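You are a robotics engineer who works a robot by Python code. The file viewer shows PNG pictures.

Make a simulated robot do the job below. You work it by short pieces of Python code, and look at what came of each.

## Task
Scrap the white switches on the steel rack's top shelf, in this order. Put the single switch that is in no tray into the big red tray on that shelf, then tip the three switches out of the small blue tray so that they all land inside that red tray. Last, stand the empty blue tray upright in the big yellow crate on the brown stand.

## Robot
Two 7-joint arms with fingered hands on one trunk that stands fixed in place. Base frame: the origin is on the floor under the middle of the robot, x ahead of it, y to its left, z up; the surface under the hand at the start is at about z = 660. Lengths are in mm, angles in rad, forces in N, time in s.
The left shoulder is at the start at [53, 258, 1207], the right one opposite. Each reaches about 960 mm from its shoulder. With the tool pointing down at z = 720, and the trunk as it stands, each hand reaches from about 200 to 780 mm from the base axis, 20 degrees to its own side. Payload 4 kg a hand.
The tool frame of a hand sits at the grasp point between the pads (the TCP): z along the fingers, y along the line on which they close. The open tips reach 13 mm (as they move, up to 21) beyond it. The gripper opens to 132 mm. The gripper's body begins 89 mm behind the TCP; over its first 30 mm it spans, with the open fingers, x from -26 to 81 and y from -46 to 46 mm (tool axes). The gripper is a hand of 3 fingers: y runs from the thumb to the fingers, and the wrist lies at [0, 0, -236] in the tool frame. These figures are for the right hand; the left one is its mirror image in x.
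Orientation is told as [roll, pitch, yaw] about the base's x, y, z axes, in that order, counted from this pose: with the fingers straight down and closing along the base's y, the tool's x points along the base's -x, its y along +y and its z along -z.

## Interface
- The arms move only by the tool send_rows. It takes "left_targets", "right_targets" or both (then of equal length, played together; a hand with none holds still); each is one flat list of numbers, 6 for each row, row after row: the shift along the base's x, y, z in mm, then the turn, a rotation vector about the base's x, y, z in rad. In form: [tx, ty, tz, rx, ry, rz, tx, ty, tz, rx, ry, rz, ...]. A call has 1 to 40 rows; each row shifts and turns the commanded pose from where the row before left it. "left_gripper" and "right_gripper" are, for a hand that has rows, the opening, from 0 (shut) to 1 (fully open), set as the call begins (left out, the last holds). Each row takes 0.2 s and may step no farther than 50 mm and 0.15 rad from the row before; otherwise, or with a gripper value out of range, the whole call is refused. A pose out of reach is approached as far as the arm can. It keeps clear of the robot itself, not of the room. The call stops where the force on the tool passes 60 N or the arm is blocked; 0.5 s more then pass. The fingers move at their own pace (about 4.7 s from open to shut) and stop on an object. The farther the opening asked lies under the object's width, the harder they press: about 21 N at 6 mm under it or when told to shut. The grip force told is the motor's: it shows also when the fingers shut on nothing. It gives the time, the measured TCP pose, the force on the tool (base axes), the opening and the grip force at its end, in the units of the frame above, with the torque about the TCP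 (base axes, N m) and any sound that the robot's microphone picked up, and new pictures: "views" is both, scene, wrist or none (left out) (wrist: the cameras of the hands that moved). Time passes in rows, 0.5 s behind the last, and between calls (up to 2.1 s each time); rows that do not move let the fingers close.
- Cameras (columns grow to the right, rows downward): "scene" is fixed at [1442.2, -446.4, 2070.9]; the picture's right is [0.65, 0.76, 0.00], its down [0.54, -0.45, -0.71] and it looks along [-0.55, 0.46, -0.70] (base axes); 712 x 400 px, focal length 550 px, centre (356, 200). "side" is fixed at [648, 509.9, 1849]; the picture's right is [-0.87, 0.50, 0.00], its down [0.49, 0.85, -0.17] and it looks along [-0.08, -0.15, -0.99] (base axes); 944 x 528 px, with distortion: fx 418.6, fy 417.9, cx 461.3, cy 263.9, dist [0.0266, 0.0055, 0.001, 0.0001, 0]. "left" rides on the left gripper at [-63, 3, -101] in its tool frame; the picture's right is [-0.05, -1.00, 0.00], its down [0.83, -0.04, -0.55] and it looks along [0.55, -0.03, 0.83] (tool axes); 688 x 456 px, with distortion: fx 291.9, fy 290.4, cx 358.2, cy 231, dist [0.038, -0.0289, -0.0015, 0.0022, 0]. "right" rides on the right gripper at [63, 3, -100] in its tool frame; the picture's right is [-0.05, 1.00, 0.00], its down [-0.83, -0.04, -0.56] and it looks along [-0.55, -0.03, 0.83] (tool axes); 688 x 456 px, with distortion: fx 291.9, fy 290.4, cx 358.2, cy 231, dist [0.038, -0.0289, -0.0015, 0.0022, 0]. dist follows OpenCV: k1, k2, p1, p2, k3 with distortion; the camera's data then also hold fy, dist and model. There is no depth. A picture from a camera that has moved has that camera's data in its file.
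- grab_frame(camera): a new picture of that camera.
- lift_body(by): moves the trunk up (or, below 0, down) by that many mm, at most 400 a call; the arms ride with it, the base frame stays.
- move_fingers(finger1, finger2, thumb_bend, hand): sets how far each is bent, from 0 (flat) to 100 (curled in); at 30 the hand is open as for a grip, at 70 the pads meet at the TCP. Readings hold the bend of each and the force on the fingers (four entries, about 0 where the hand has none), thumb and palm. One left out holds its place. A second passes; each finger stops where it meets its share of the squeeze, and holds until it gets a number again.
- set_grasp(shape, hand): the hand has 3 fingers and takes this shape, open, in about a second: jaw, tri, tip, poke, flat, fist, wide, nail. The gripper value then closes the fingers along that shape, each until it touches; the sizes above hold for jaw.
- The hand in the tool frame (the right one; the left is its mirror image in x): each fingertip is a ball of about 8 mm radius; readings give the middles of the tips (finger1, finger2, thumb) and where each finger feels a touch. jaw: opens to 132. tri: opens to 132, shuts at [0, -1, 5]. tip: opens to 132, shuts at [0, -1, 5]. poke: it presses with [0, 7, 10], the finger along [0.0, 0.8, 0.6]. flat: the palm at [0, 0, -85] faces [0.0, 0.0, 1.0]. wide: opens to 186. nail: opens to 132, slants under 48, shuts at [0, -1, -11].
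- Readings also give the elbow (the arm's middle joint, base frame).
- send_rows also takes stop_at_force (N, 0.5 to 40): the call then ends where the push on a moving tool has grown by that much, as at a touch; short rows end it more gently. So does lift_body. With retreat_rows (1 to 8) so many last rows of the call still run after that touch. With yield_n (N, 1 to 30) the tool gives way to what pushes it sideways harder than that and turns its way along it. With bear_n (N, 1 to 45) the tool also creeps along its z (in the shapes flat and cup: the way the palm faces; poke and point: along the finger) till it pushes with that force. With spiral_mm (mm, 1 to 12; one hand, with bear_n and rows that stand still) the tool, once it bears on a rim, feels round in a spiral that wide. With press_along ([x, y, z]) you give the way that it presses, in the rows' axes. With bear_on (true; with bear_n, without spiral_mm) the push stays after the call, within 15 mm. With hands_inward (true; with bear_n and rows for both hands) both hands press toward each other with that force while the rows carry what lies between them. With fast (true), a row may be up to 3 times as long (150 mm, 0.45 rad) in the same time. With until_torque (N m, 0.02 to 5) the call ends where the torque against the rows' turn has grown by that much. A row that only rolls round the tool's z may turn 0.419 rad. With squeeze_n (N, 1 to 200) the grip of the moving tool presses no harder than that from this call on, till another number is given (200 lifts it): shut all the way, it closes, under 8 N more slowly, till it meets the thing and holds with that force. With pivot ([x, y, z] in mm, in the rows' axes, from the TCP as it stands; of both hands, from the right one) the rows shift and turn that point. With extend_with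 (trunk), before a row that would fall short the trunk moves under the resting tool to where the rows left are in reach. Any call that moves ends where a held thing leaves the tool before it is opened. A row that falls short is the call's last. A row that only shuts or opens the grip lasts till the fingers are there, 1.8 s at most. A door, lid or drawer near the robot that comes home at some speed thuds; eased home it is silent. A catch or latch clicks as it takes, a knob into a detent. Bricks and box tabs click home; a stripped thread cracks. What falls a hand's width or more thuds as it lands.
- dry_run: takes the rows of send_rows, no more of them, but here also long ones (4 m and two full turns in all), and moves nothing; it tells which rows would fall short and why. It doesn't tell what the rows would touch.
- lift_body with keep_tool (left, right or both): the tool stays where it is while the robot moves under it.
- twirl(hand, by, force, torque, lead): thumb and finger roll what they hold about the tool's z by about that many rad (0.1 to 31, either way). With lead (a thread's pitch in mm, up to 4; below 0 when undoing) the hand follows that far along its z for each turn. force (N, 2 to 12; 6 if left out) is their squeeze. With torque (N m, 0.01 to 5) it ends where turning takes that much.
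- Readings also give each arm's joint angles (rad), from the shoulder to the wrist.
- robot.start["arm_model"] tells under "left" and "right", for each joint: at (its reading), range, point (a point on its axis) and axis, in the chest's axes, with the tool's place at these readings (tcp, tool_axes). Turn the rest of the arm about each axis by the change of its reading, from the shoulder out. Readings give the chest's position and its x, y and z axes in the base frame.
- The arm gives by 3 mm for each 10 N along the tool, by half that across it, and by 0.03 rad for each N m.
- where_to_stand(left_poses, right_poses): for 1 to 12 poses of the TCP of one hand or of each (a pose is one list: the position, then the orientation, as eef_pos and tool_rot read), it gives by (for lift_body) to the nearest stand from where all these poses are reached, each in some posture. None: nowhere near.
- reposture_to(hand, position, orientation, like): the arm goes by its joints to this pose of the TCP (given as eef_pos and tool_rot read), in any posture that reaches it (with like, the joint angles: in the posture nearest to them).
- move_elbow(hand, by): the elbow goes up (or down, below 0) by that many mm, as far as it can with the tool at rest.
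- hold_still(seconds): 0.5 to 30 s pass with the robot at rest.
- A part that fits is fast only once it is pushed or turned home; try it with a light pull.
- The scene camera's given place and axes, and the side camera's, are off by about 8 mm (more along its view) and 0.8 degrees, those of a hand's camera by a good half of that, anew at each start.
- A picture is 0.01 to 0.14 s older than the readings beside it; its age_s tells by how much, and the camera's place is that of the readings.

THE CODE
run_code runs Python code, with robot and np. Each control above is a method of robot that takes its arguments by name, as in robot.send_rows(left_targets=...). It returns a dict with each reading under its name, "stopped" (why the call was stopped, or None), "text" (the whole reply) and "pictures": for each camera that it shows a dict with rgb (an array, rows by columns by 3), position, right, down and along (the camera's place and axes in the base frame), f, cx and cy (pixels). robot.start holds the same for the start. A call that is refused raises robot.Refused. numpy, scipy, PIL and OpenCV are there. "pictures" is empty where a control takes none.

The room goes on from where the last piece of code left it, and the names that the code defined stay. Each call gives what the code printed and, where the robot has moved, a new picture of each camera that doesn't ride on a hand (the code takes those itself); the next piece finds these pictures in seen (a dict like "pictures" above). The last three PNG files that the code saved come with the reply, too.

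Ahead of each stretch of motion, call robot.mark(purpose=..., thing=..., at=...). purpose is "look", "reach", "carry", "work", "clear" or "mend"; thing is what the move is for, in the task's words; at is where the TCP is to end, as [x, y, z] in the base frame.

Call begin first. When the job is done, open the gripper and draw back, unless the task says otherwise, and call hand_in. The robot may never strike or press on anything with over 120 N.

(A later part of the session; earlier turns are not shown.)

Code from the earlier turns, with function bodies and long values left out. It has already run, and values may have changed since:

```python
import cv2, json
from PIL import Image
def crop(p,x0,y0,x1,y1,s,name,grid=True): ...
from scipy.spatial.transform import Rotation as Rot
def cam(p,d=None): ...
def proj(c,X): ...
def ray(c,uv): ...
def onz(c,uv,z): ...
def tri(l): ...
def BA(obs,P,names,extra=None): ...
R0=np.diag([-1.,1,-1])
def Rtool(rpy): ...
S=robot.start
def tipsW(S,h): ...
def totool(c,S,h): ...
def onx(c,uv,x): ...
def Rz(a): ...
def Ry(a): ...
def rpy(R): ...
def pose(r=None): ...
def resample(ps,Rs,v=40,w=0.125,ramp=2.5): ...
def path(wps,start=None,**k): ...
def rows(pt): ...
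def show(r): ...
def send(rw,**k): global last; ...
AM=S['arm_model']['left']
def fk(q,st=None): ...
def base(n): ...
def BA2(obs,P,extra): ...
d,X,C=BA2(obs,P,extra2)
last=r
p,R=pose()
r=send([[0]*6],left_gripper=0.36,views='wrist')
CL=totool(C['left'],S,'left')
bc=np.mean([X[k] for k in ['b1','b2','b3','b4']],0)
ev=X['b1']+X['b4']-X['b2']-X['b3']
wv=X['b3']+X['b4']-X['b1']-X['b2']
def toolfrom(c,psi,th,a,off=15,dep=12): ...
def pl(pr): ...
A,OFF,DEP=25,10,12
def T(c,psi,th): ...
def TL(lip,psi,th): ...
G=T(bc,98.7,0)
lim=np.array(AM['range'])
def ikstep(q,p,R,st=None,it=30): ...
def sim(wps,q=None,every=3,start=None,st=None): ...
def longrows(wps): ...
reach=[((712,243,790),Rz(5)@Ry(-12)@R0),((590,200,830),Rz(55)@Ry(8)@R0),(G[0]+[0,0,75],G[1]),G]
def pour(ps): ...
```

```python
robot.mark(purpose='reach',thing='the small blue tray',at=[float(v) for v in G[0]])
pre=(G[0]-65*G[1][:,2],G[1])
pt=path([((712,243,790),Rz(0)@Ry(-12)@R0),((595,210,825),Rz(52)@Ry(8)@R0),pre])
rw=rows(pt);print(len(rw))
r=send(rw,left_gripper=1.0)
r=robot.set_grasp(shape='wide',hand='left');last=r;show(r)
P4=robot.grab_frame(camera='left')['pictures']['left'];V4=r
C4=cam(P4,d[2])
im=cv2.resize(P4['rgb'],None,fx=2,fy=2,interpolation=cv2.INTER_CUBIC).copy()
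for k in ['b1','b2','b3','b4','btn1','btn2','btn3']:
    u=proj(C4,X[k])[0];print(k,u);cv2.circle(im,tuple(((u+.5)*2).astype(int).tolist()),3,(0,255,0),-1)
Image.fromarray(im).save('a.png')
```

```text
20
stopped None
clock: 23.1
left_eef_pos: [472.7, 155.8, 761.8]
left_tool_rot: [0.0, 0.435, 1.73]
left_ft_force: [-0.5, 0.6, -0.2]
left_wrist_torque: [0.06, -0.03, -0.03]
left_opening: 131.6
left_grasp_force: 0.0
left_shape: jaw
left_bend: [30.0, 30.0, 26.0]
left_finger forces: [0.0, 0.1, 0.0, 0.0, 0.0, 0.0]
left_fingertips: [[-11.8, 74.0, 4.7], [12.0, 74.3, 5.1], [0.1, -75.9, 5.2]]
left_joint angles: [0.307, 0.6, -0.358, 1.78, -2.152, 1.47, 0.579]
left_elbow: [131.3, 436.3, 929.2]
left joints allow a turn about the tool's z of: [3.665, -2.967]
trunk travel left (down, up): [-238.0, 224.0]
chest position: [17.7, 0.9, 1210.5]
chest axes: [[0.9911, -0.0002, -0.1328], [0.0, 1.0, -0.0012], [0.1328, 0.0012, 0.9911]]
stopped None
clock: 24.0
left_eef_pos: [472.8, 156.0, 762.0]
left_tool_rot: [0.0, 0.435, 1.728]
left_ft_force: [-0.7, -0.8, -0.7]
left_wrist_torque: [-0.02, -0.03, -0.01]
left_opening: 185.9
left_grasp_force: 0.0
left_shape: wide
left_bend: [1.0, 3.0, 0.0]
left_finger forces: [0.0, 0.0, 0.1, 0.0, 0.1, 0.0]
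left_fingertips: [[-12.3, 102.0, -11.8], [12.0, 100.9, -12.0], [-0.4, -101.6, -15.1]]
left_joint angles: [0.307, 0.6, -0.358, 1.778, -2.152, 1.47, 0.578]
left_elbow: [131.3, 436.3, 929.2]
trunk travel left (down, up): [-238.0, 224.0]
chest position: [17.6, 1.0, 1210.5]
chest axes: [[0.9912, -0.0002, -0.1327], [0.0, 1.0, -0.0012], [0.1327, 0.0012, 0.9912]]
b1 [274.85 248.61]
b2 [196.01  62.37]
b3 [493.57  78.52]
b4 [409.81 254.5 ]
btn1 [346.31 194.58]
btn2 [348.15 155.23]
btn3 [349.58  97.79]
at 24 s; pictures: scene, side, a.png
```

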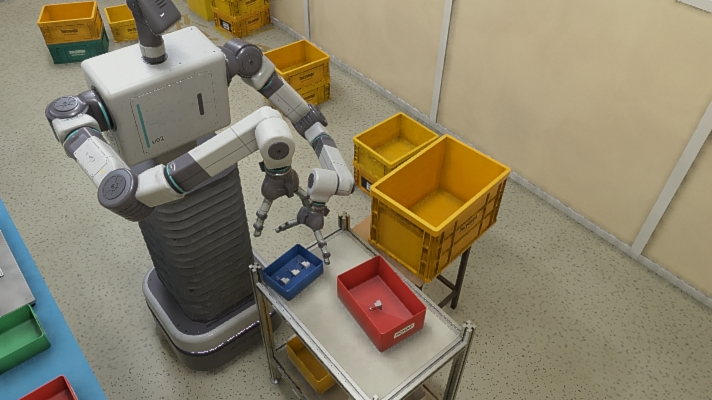

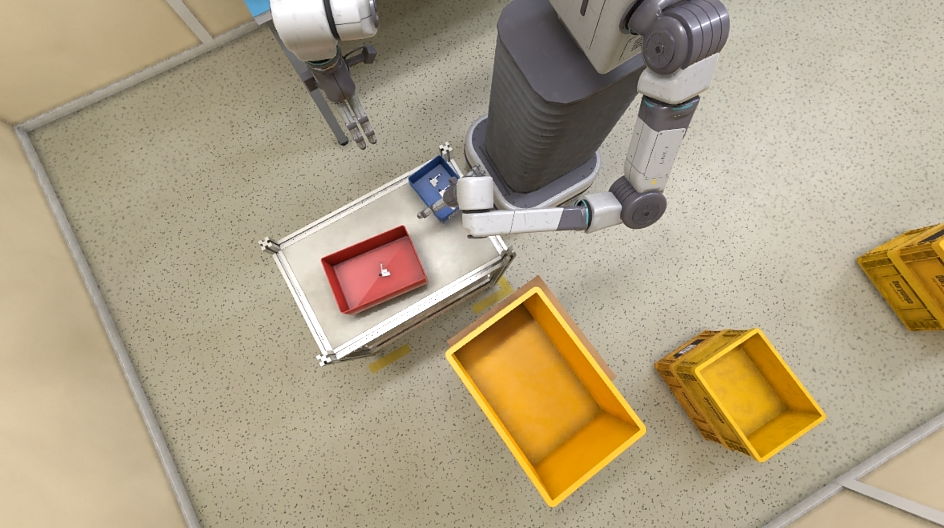

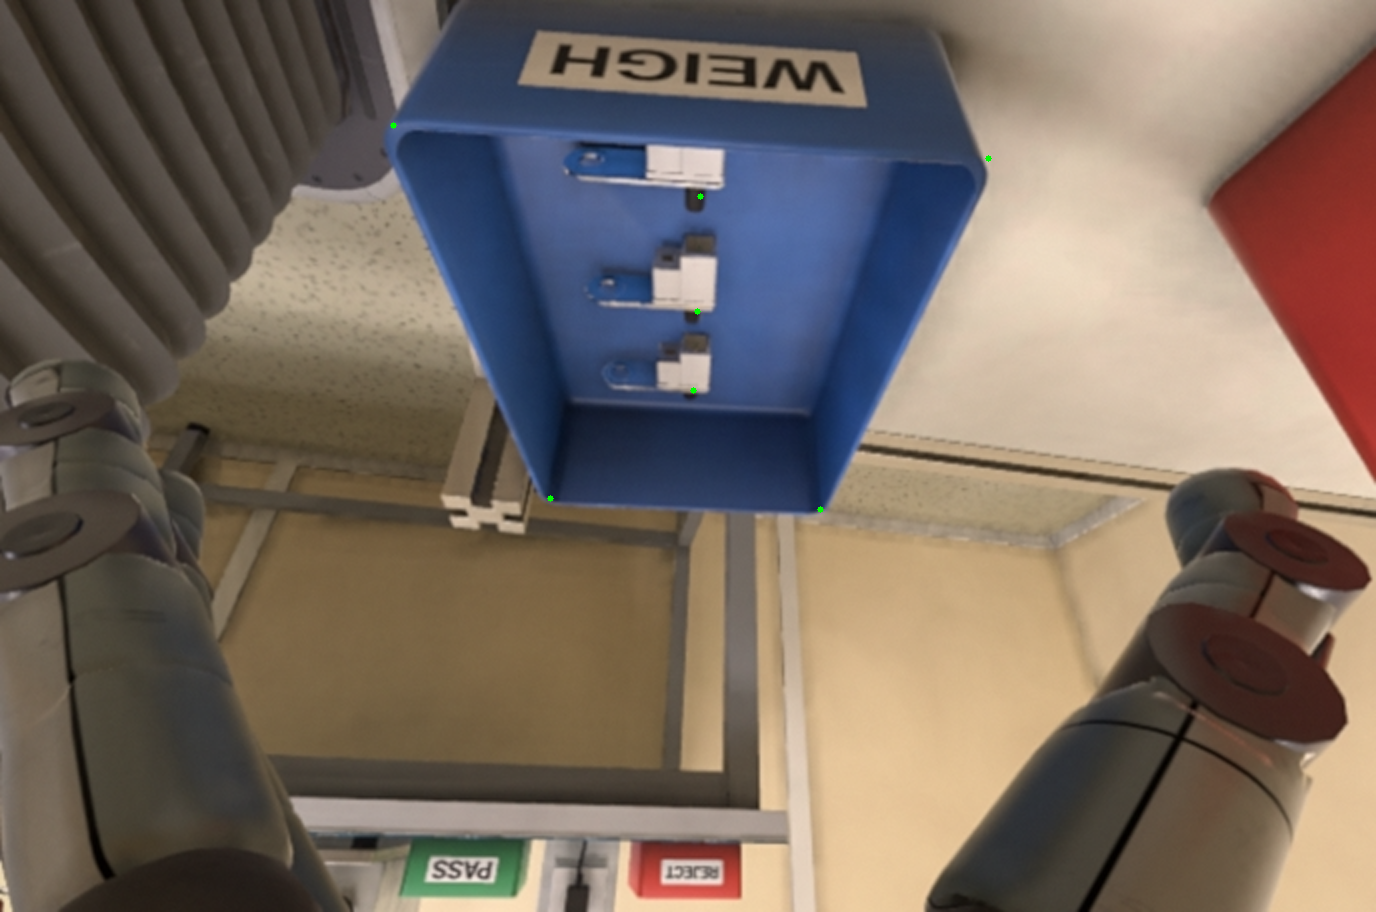

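```python
Rb=Rz(98.7)
for uv in [(390,160),(548,500),(986,185),(824,510),(560,504),(815,515),(420,120),(960,152)]:
    print(uv,Rb.T@(onz(C4,(np.array(uv)/2-.5),714.5)-bc))
G=(G[0]+[-0.5,0,-1],G[1])
r=send(rows(path([G],v=18,ramp=2)),left_gripper=0.8)
if max(r['left_finger forces'])<1:
    r=send([[0]*6]*10,left_gripper=0.5,squeeze_n=14,views='wrist')
Image.fromarray(cv2.resize(robot.grab_frame(camera='left')['pictures']['left']['rgb'],None,fx=2,fy=2,interpolation=cv2.INTER_CUBIC)).save('a.png')
```

```text
(390, 160) [70.07 61.06  0.1 ]
(548, 500) [-79.22  58.61   0.1 ]
(986, 185) [ 72.58 -59.8    0.1 ]
(824, 510) [-77.31 -58.37   0.1 ]
(560, 504) [-82.53  54.18   0.1 ]
(815, 515) [-82.48 -55.54   0.1 ]
(420, 120) [78.62 51.89  0.1 ]
(960, 152) [ 79.04 -51.75   0.1 ]
stopped None
clock: 25.7
left_eef_pos: [478.5, 124.5, 699.2]
left_tool_rot: [0.001, 0.439, 1.727]
left_ft_force: [0.6, -0.5, 0.8]
left_wrist_torque: [-0.01, -0.05, -0.01]
left_opening: 147.3
left_grasp_force: 0.0
left_shape: wide
left_bend: [26.0, 25.0, 21.0]
left_finger forces: [0.0, 0.0, 0.0, 0.0, 0.1, 0.0]
left_fingertips: [[-12.0, 79.2, 2.5], [11.2, 79.1, 2.3], [-0.9, -80.0, 0.9]]
left_joint angles: [0.312, 0.513, -0.442, 1.634, -2.227, 1.347, 0.527]
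left_elbow: [136.3, 415.3, 913.2]
left joints allow a turn about the tool's z of: [3.665, -2.967]
trunk travel left (down, up): [-238.0, 224.0]
chest position: [17.6, 0.8, 1210.5]
chest axes: [[0.9912, -0.0001, -0.1327], [0.0, 1.0, -0.0011], [0.1327, 0.0011, 0.9912]]
stopped None
clock: 29.5
left_eef_pos: [478.0, 124.4, 699.1]
left_tool_rot: [-0.004, 0.442, 1.723]
left_ft_force: [0.2, -0.1, 2.6]
left_mean force: [0.44, 0.06, 0.82]
left_wrist_torque: [0.0, -0.18, 0.0]
left_opening: 118.7
left_grasp_force: 13.9
left_shape: wide
left_bend: [36.0, 36.0, 32.0]
left_finger forces: [8.1, 7.1, 0.0, 0.0, 16.2, 0.1]
left_fingertips: [[-11.5, 64.8, 4.7], [11.9, 65.2, 5.4], [0.1, -72.4, 4.1]]
left_touch: [[-10.8, 58.8, 4.8], [11.6, 58.5, 5.0], [-0.6, -61.5, -19.3]]
left_joint angles: [0.309, 0.515, -0.44, 1.637, -2.229, 1.342, 0.527]
left_elbow: [135.0, 414.3, 914.5]
left joints allow a turn about the tool's z of: [3.665, -2.967]
trunk travel left (down, up): [-238.0, 224.0]
chest position: [17.4, 0.7, 1210.6]
chest axes: [[0.9912, -0.0001, -0.1325], [0.0, 1.0, -0.001], [0.1325, 0.001, 0.9912]]
at 29 s; pictures: scene, side, a.png
```

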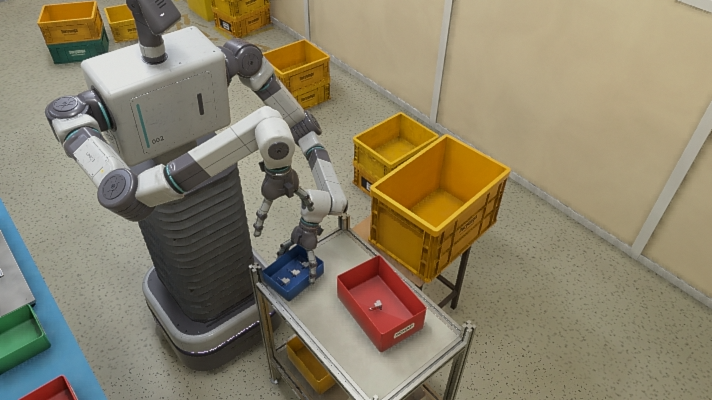

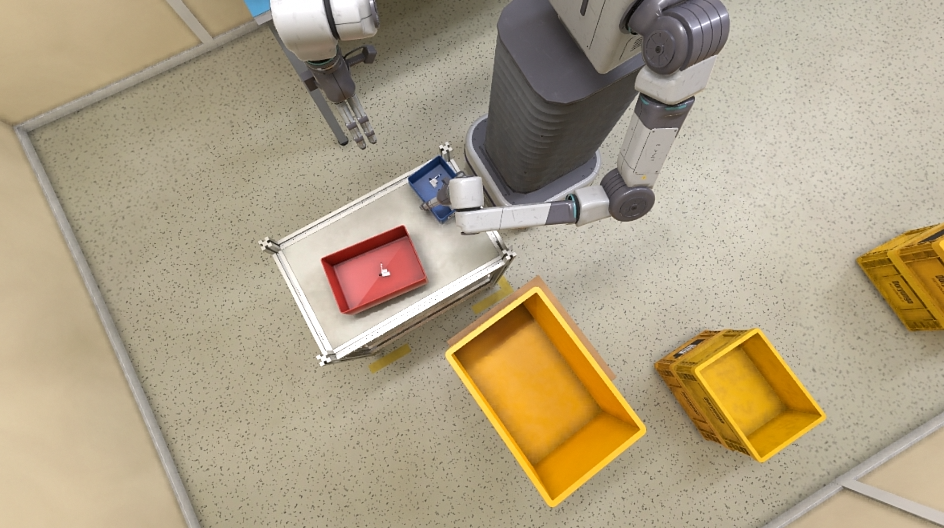

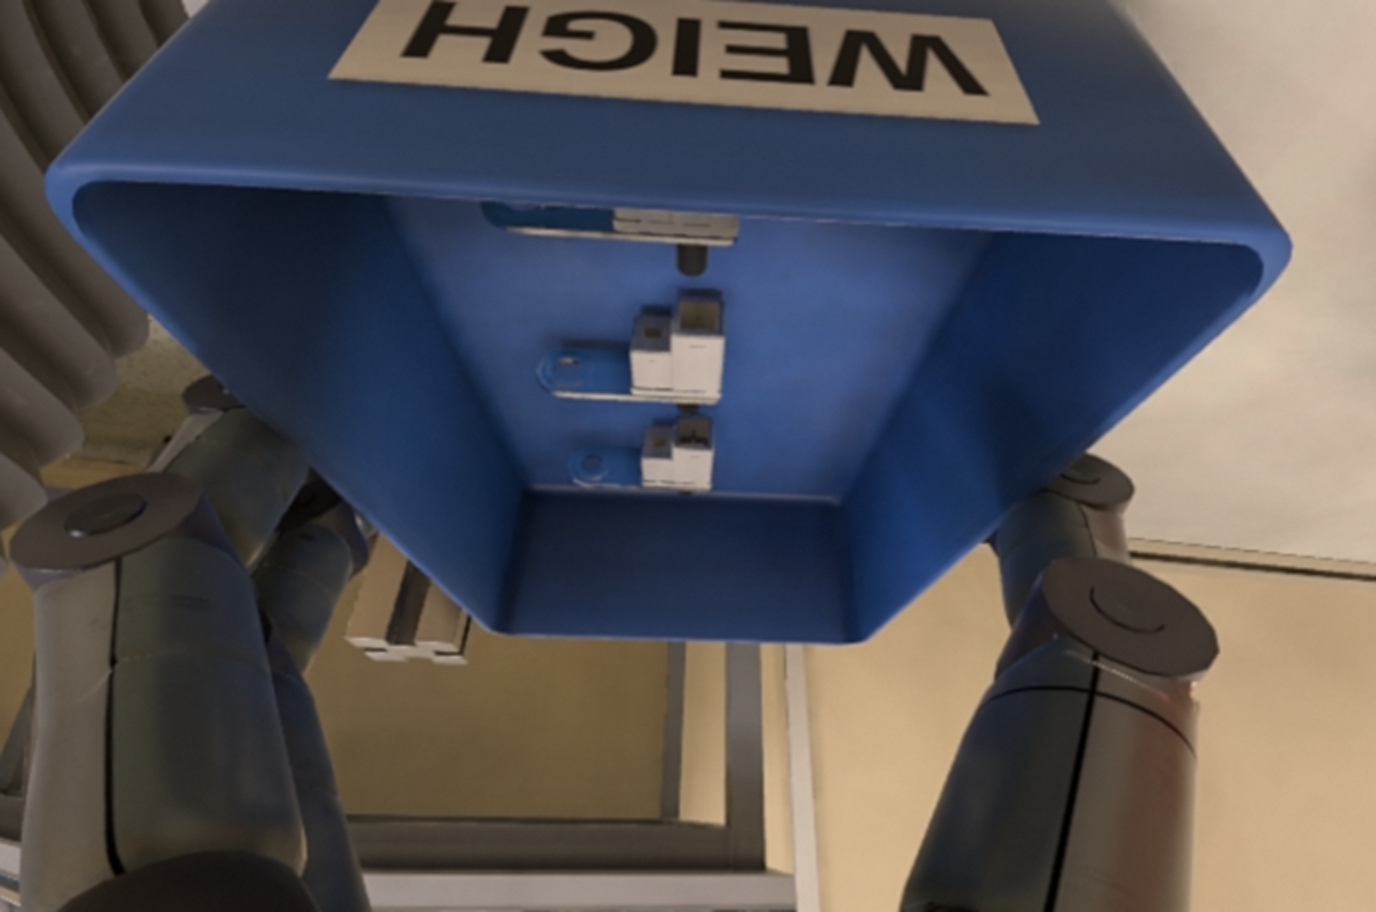

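```python
Vg=r;Pg=robot.grab_frame(camera='left')['pictures']['left']
robot.mark(purpose='carry',thing='the small blue tray with its three switches, to over the big red tray',at=[757,240,874])
r=send([[x,y,z,0,0,0] for x,y,z in ((0,0,4),(1,1,8),(2,2,12),(2,2,12))],views='wrist')
Pl=robot.grab_frame(camera='left')['pictures']['left']
Image.fromarray(cv2.resize(Pl['rgb'],None,fx=2,fy=2,interpolation=cv2.INTER_CUBIC)).save('a.png')
```

```text
stopped None
clock: 30.7
left_eef_pos: [483.2, 130.8, 734.0]
left_tool_rot: [-0.002, 0.44, 1.727]
left_ft_force: [0.6, 0.1, -0.9]
left_wrist_torque: [-0.01, 0.01, -0.01]
left_opening: 118.6
left_grasp_force: 14.3
left_shape: wide
left_bend: [36.0, 36.0, 32.0]
left_finger forces: [8.2, 7.4, 0.0, 0.0, 15.1, 0.0]
left_fingertips: [[-11.5, 64.8, 4.7], [11.9, 65.2, 5.4], [0.1, -72.4, 4.1]]
left_touch: [[-10.6, 59.0, 4.3], [12.0, 59.1, 5.9], [-0.6, -61.4, -17.4]]
left_joint angles: [0.335, 0.531, -0.412, 1.695, -2.206, 1.421, 0.562]
left_elbow: [141.7, 417.8, 918.5]
left joints allow a turn about the tool's z of: [3.665, -2.967]
trunk travel left (down, up): [-238.0, 224.0]
chest position: [17.8, 0.9, 1210.6]
chest axes: [[0.9911, -0.0001, -0.1328], [0.0, 1.0, -0.0011], [0.1328, 0.0011, 0.9911]]
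at 31 s; pictures: scene, side, a.png
```

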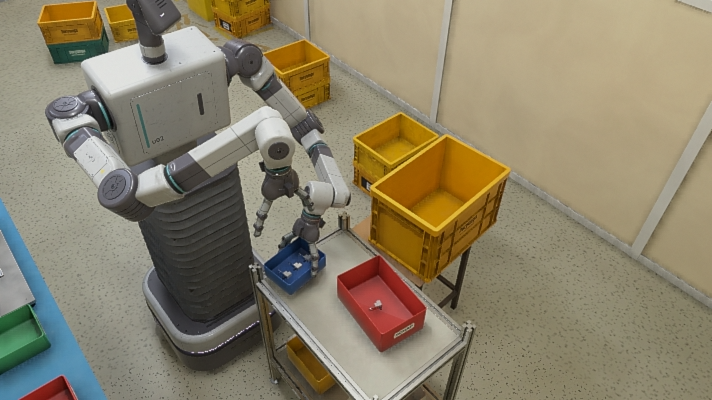

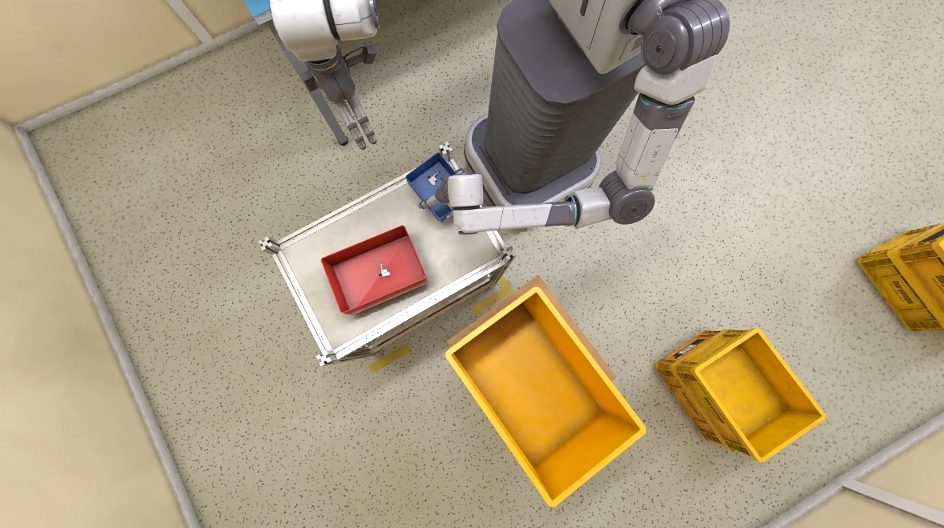

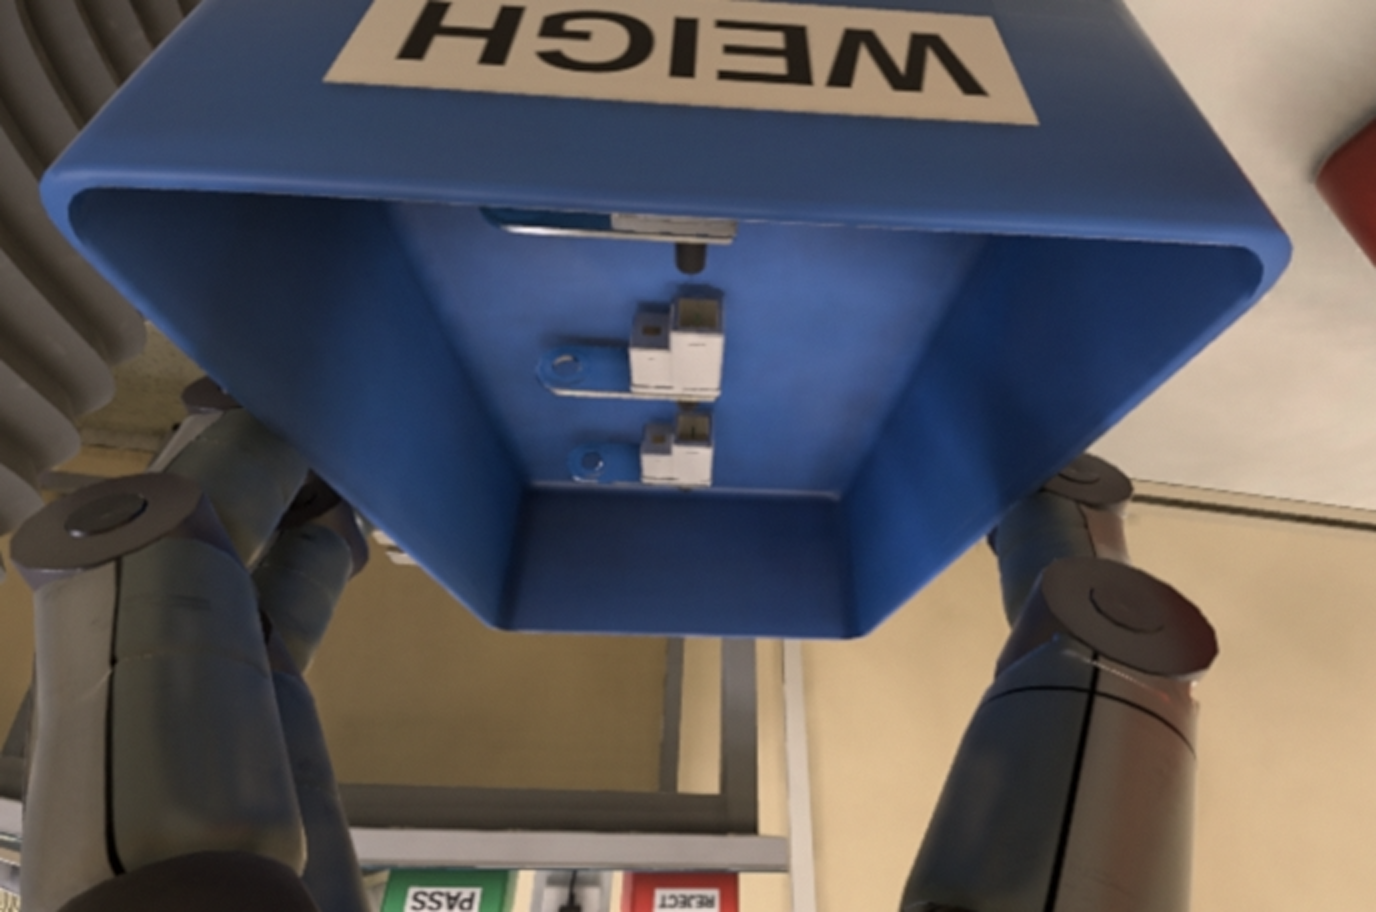

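```python
pg,Rg=pose(Vg)
Rrel=Ry(1)@Rb.T@Rg; prel=Ry(1)@Rb.T@(pg-bc); print(prel,np.degrees(rpy(Rrel)))
def T(c,psi,th):
    Rt=Rz(psi)@Ry(-th); return np.array(c)+Rt@prel,Rt@Rrel
def trayof(p,R):
    Rt=R@Rrel.T; return p-Rt@prel,Rt
def boxpts(lo,hi,n=9):
    g=np.stack(np.meshgrid(*[np.linspace(a,b,n) for a,b in zip(lo,hi)]),-1).reshape(-1,3)
    return g[(np.isclose(g,lo)|np.isclose(g,hi)).any(1)]
TP=boxpts([-82,-60,-55],[80,60,0],15)
def dbox(Pn,c,h,yaw=0):
    q=np.abs((Pn-c)@Rz(yaw))-h
    return np.linalg.norm(np.maximum(q,0),axis=1)+np.minimum(q.max(1),0)
def walls(c,hx,hy,z0,z1,t,yaw):
    out=[]
    for s in(-1,1):
        out.append((np.r_[c,(z0+z1)/2]+Rz(yaw)@[s*(hx+t/2),0,0],np.array([t/2,hy+t,(z1-z0)/2]),yaw))
        out.append((np.r_[c,(z0+z1)/2]+Rz(yaw)@[0,s*(hy+t/2),0],np.array([hx+t,t/2,(z1-z0)/2]),yaw))
    return out
OB=dict(red=walls([752.5,238.4],117,77,660,761,3,-6.1),crate=walls([527.5,728.4],135,205,490,777,15,5.9),
 shelf=[(np.array([695,200,640]),np.array([303,196,22]),0)],
 posts=[(np.r_[X[k][:2],690],np.array([16,16,30]),0) for k in['pA','pB','pC','pD']])
def clear(Pn,rad=0): return {k:round(float(min(dbox(Pn,*b).min() for b in v)-rad)) for k,v in OB.items()}
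HP=np.vstack([boxpts([-22,-82,-50],[22,76,13],5),boxpts([-28,-62,-138],[28,62,-50],5),boxpts([-85,-15,-122],[-28,15,-85],4),boxpts([-42,-42,-280],[42,42,-138],5)])
def armpts(q,st=None):
    _,_,pts,axs=fk(q,st);el,wr=pts[3],pts[5];w2=wr+55*axs[5]
    return np.vstack([np.linspace(pts[1],el,8),np.linspace(el,pts[4],5),np.linspace(pts[4],w2,14)])
def check(pt,q=None,st=None,every=2,tray=True):
    q=q if q is not None else last['left_joint angles']
    def m(dd): k=min(dd,key=dd.get); return f'{k}:{dd[k]}'
    for i,(p,R) in enumerate(zip(*pt)):
        q,e=ikstep(q,p,R,st)
        if i%every==0 or i==len(pt[0])-1:
            c,Rt=trayof(p,R)
            print(i,p.round(),'tray',m(clear(c+TP@Rt.T)) if tray else '','hand',m(clear(p+HP@R.T)),'arm',m(clear(armpts(q,st),42)),q,round(e,3))
    return q
W1=[T(bc+[25,22,105],90,2),T((610,205,860),48,12),TL((685,246,820),-4,38)]
pt1=path(W1,v=32,w=0.11);q=check(pt1)
W2=[TL((705,243,785),-13,68),TL((710,243,764),-14,90),TL((715,242,750),-10,110),TL((720,242,750),-8,130)]
pt2=path(W2,start=W1[-1],v=30,w=0.08);q=check(pt2,q)
print(robot.dry_run(left_targets=longrows(W1+W2).ravel().tolist())['text'])
```

```text
[  8.8    0.67 -15.46] [-0.23 26.32  0.02]
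0 [483. 131. 734.] tray posts:11 hand shelf:51 arm posts:156 [ 0.34  0.53 -0.41  1.68 -2.2   1.42  0.55] 0.0
2 [488. 135. 758.] tray posts:13 hand red:57 arm crate:169 [ 0.38  0.54 -0.4   1.69 -2.17  1.48  0.53] 0.0
4 [509. 150. 809.] tray red:54 hand red:44 arm crate:173 [ 0.52  0.56 -0.41  1.65 -2.09  1.62  0.41] 0.0
6 [539. 171. 827.] tray red:36 hand red:47 arm crate:179 [ 0.67  0.55 -0.47  1.51 -2.07  1.72  0.18] 0.0
8 [574. 194. 838.] tray red:38 hand red:59 arm crate:196 [ 0.83  0.53 -0.53  1.33 -2.09  1.78 -0.08] 0.0
10 [609. 211. 845.] tray red:39 hand red:66 arm crate:221 [ 0.98  0.48 -0.6   1.14 -2.13  1.82 -0.36] 0.0
12 [641. 221. 851.] tray red:35 hand red:72 arm crate:243 [ 1.07  0.45 -0.66  1.03 -2.18  1.79 -0.59] 0.0
14 [673. 229. 855.] tray red:25 hand red:77 arm crate:260 [ 1.14  0.43 -0.71  0.96 -2.23  1.72 -0.81] 0.0
16 [705. 235. 859.] tray red:19 hand red:82 arm crate:274 [ 1.19  0.41 -0.74  0.88 -2.27  1.64 -1.03] 0.0
18 [736. 240. 862.] tray red:20 hand red:83 arm red:284 [ 1.24  0.39 -0.77  0.81 -2.3   1.54 -1.25] 0.0
20 [761. 241. 862.] tray red:23 hand red:84 arm red:285 [ 1.26  0.36 -0.78  0.75 -2.32  1.45 -1.43] 0.0
21 [764. 241. 862.] tray red:21 hand red:84 arm red:285 [ 1.27  0.36 -0.78  0.74 -2.32  1.44 -1.45] 0.0
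0 [764. 241. 862.] tray red:21 hand red:84 arm red:285 [ 1.27  0.36 -0.78  0.74 -2.32  1.44 -1.45] 0.0
2 [764. 239. 862.] tray red:20 hand red:83 arm crate:280 [ 1.22  0.4  -0.78  0.84 -2.31  1.4  -1.43] 0.0
4 [762. 235. 862.] tray red:16 hand red:80 arm crate:252 [ 1.12  0.5  -0.77  1.05 -2.31  1.28 -1.4 ] 0.0
6 [757. 234. 862.] tray red:13 hand red:77 arm crate:230 [ 1.02  0.58 -0.75  1.22 -2.32  1.14 -1.38] 0.0
8 [752. 233. 862.] tray red:11 hand red:76 arm crate:211 [ 0.92  0.66 -0.73  1.34 -2.34  0.97 -1.37] 0.0
10 [743. 235. 859.] tray red:10 hand red:73 arm crate:195 [ 0.81  0.72 -0.71  1.45 -2.41  0.78 -1.31] 0.0
12 [731. 238. 855.] tray red:10 hand red:68 arm crate:180 [ 0.69  0.77 -0.67  1.54 -2.52  0.59 -1.22] 0.0
14 [719. 241. 850.] tray red:11 hand red:64 arm crate:160 [ 0.54  0.76 -0.57  1.6  -2.74  0.43 -1.09] 0.0
16 [707. 244. 843.] tray red:12 hand red:58 arm crate:132 [ 0.3   0.57 -0.3   1.6  -2.81  0.26 -1.3 ] 0.0
18 [696. 246. 837.] tray red:15 hand red:51 arm posts:100 [ 0.21  0.46 -0.21  1.55 -2.81  0.02 -1.43] 0.0
20 [685. 248. 832.] tray red:16 hand red:38 arm posts:59 [ 0.18  0.41 -0.2   1.45 -2.81 -0.23 -1.49] 0.0
22 [676. 249. 828.] tray red:17 hand red:29 arm posts:28 [ 0.18  0.38 -0.21  1.36 -2.81 -0.45 -1.51] 0.0
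23 [675. 249. 828.] tray red:17 hand red:28 arm posts:24 [ 0.19  0.38 -0.22  1.34 -2.81 -0.47 -1.51] 0.0
every row is in reach
left fingertips at the last pose, as now bent (base frame): [[686.0, 312.0, 842.0], [692.0, 311.0, 819.0], [669.0, 176.0, 830.0]]
at 31 s; pictures: scene, side
```

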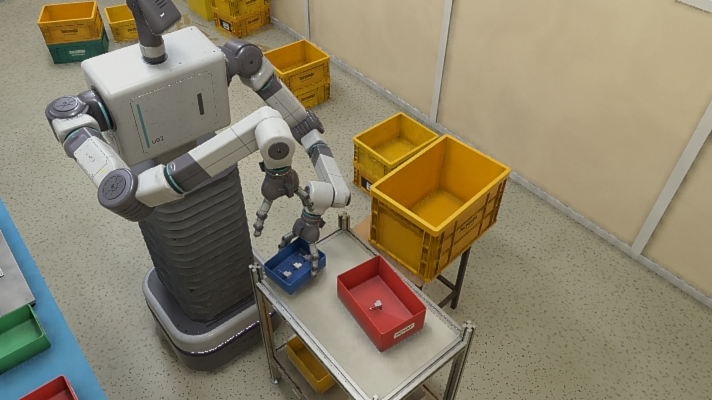

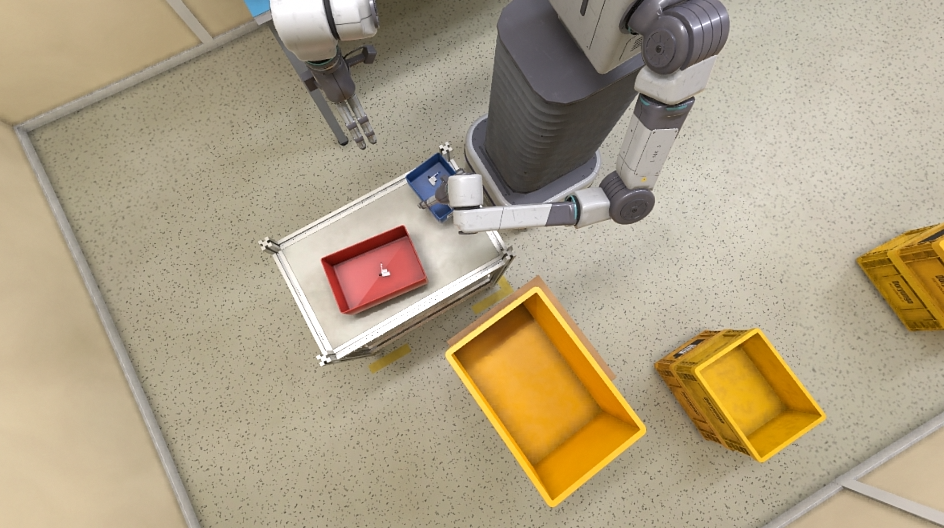

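```python
W1=[T(bc+[25,22,105],90,2),T((610,208,865),48,12),TL((688,246,826),-5,40)]
robot.mark(purpose='carry',thing='the small blue tray with its three switches, to over the big red tray',at=[float(v) for v in W1[-1][0]])
r=send(rows(path(W1,v=32,w=0.11)),views='both')
def big(p,name='a.png'): Image.fromarray(cv2.resize(p['rgb'],None,fx=2,fy=2,interpolation=cv2.INTER_CUBIC)).save(name)
big(r['pictures']['left'])
crop(r['pictures']['side'],280,190,450,340,6,'b.png')
```

```text
stopped None
clock: 36.0
left_eef_pos: [765.7, 238.1, 873.2]
left_tool_rot: [0.003, -0.237, -0.088]
left_ft_force: [-0.6, -0.7, -1.7]
left_wrist_torque: [-0.05, 0.03, 0.01]
left_opening: 119.4
left_grasp_force: 14.4
left_shape: wide
left_bend: [36.0, 36.0, 32.0]
left_finger forces: [8.8, 7.0, 0.0, 0.0, 15.6, 0.0]
left_fingertips: [[-12.2, 64.0, 5.0], [12.0, 64.2, 4.6], [-0.3, -72.1, 3.8]]
left_touch: [[-10.8, 59.2, 5.0], [12.3, 59.2, 4.8], [-0.3, -62.0, -17.2]]
left_joint angles: [1.262, 0.4, -0.813, 0.838, -2.297, 1.445, -1.417]
left_elbow: [354.6, 367.6, 1088.0]
left joints allow a turn about the tool's z of: [1.571, -4.538]
trunk travel left (down, up): [-238.0, 224.0]
chest position: [20.0, 1.6, 1208.8]
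chest axes: [[0.9909, -0.0002, -0.1349], [0.0, 1.0, -0.0011], [0.1349, 0.0011, 0.9909]]
Traceback (most recent call last):
  File "code24", line 7, in <module>
    crop(r['pictures']['side'],280,190,450,340,6,'b.png')
         ~~~~~~~~~~~~~^^^^^^^^
KeyError: 'side'
at 36 s; pictures: scene, side, a.png
```

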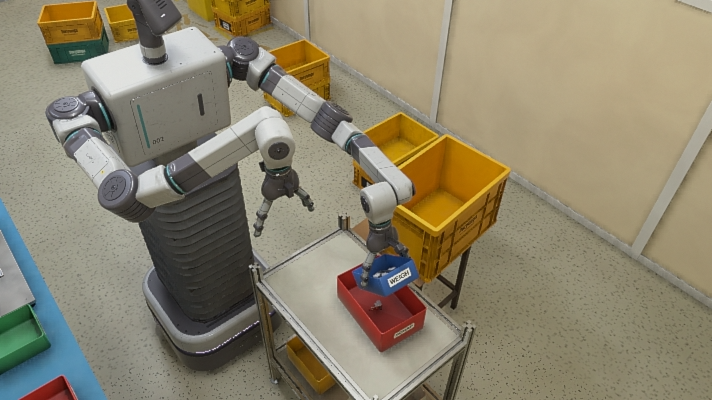

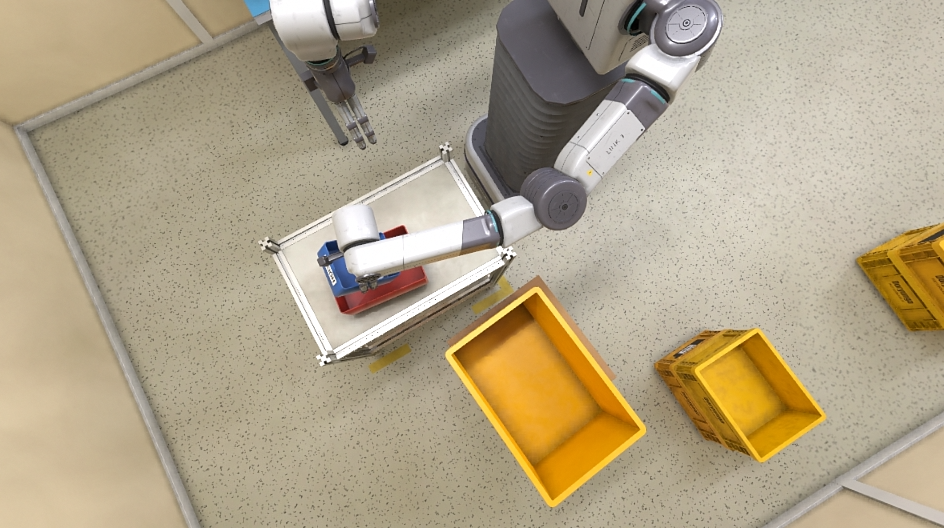

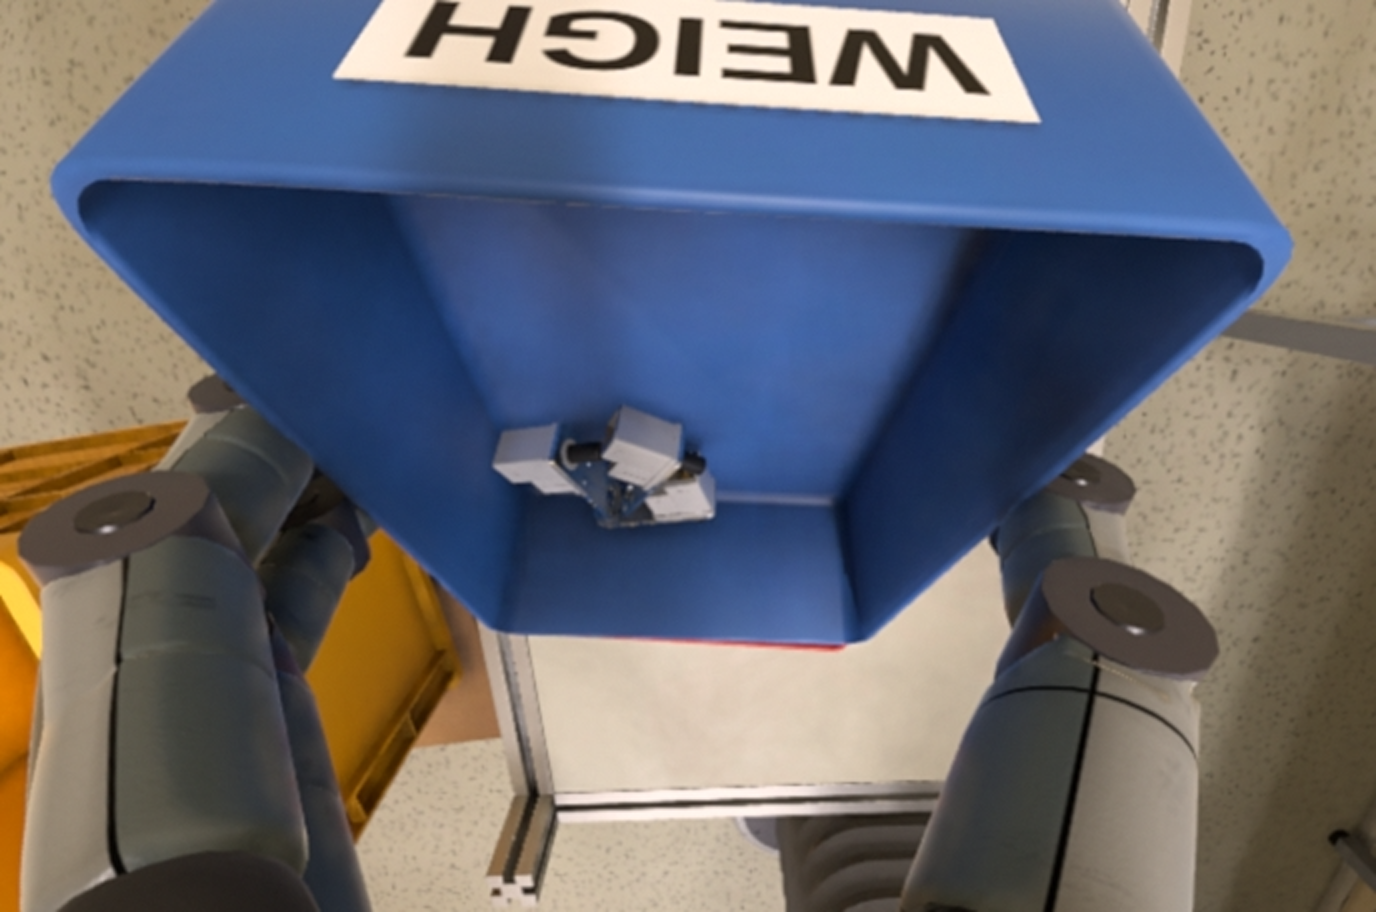

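```python
W2=[TL((712,242,790),-11,68),TL((724,241,765),-12,90),TL((732,241,750),-10,108),TL((738,240,748),-8,124)]
pt2=path(W2,v=30,w=0.08);q=check(pt2,every=3)
rw=rows(pt2)
t=robot.dry_run(left_targets=rw.ravel().tolist())['text'];print(t)
if t.startswith('every row'):
    robot.mark(purpose='work',thing='tip the three switches out of the small blue tray into the big red tray',at=[float(v) for v in W2[-1][0]])
    r=send(rw,views='wrist')
    big(robot.grab_frame(camera='left')['pictures']['left'])
    crop(robot.grab_frame(camera='side')['pictures']['side'],280,190,450,340,6,'b.png')
    crop(robot.grab_frame(camera='scene')['pictures']['scene'],290,200,460,360,6,'c.png')
```

```text
0 [766. 238. 873.] tray red:29 hand red:94 arm crate:291 [ 1.26  0.39 -0.81  0.81 -2.3   1.44 -1.43] 0.0
3 [765. 236. 872.] tray red:23 hand red:91 arm crate:265 [ 1.17  0.48 -0.8   1.01 -2.3   1.33 -1.38] 0.0
6 [761. 234. 869.] tray red:16 hand red:84 arm crate:231 [ 1.03  0.61 -0.78  1.25 -2.33  1.1  -1.33] 0.0
9 [754. 234. 863.] tray red:12 hand red:77 arm crate:203 [ 0.88  0.71 -0.75  1.42 -2.42  0.84 -1.26] 0.0
12 [741. 238. 855.] tray red:11 hand red:68 arm crate:178 [ 0.71  0.76 -0.7   1.54 -2.63  0.56 -1.1 ] 0.0
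15 [726. 242. 844.] tray red:13 hand red:58 arm crate:134 [ 0.37  0.56 -0.33  1.56 -2.81  0.3  -1.29] 0.0
18 [711. 245. 834.] tray red:16 hand red:46 arm posts:86 [ 0.24  0.42 -0.22  1.47 -2.81 -0.06 -1.46] 0.0
21 [702. 246. 830.] tray red:16 hand red:32 arm posts:51 [ 0.23  0.38 -0.21  1.38 -2.81 -0.3  -1.5 ] 0.0
every row is in reach
left fingertips at the last pose, as now bent (base frame): [[714.0, 309.0, 842.0], [717.0, 309.0, 818.0], [695.0, 173.0, 830.0]]
stopped None
clock: 40.7
left_eef_pos: [700.5, 245.7, 828.2]
left_tool_rot: [3.116, -1.436, 3.017]
left_ft_force: [-0.4, -0.7, -1.3]
left_wrist_torque: [0.0, 0.0, 0.01]
left_opening: 119.8
left_grasp_force: 13.6
left_shape: wide
left_bend: [36.0, 36.0, 32.0]
left_finger forces: [8.4, 6.5, 0.0, 0.0, 14.8, 0.1]
left_fingertips: [[-11.0, 63.8, 5.9], [12.0, 64.2, 4.6], [0.1, -73.8, 4.0]]
left_touch: [[-11.1, 58.2, 6.1], [11.9, 57.4, 5.5], [-1.0, -62.3, -17.9]]
left_joint angles: [0.225, 0.393, -0.23, 1.384, -2.77, -0.304, -1.538]
left_elbow: [115.0, 379.8, 895.3]
left joints allow a turn about the tool's z of: [1.396, -4.887]
trunk travel left (down, up): [-238.0, 224.0]
chest position: [18.3, 0.8, 1210.4]
chest axes: [[0.9911, -0.0001, -0.1333], [0.0, 1.0, -0.0011], [0.1333, 0.0011, 0.9911]]
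at 41 s; pictures: scene, side, a.png, b.png, c.png
```

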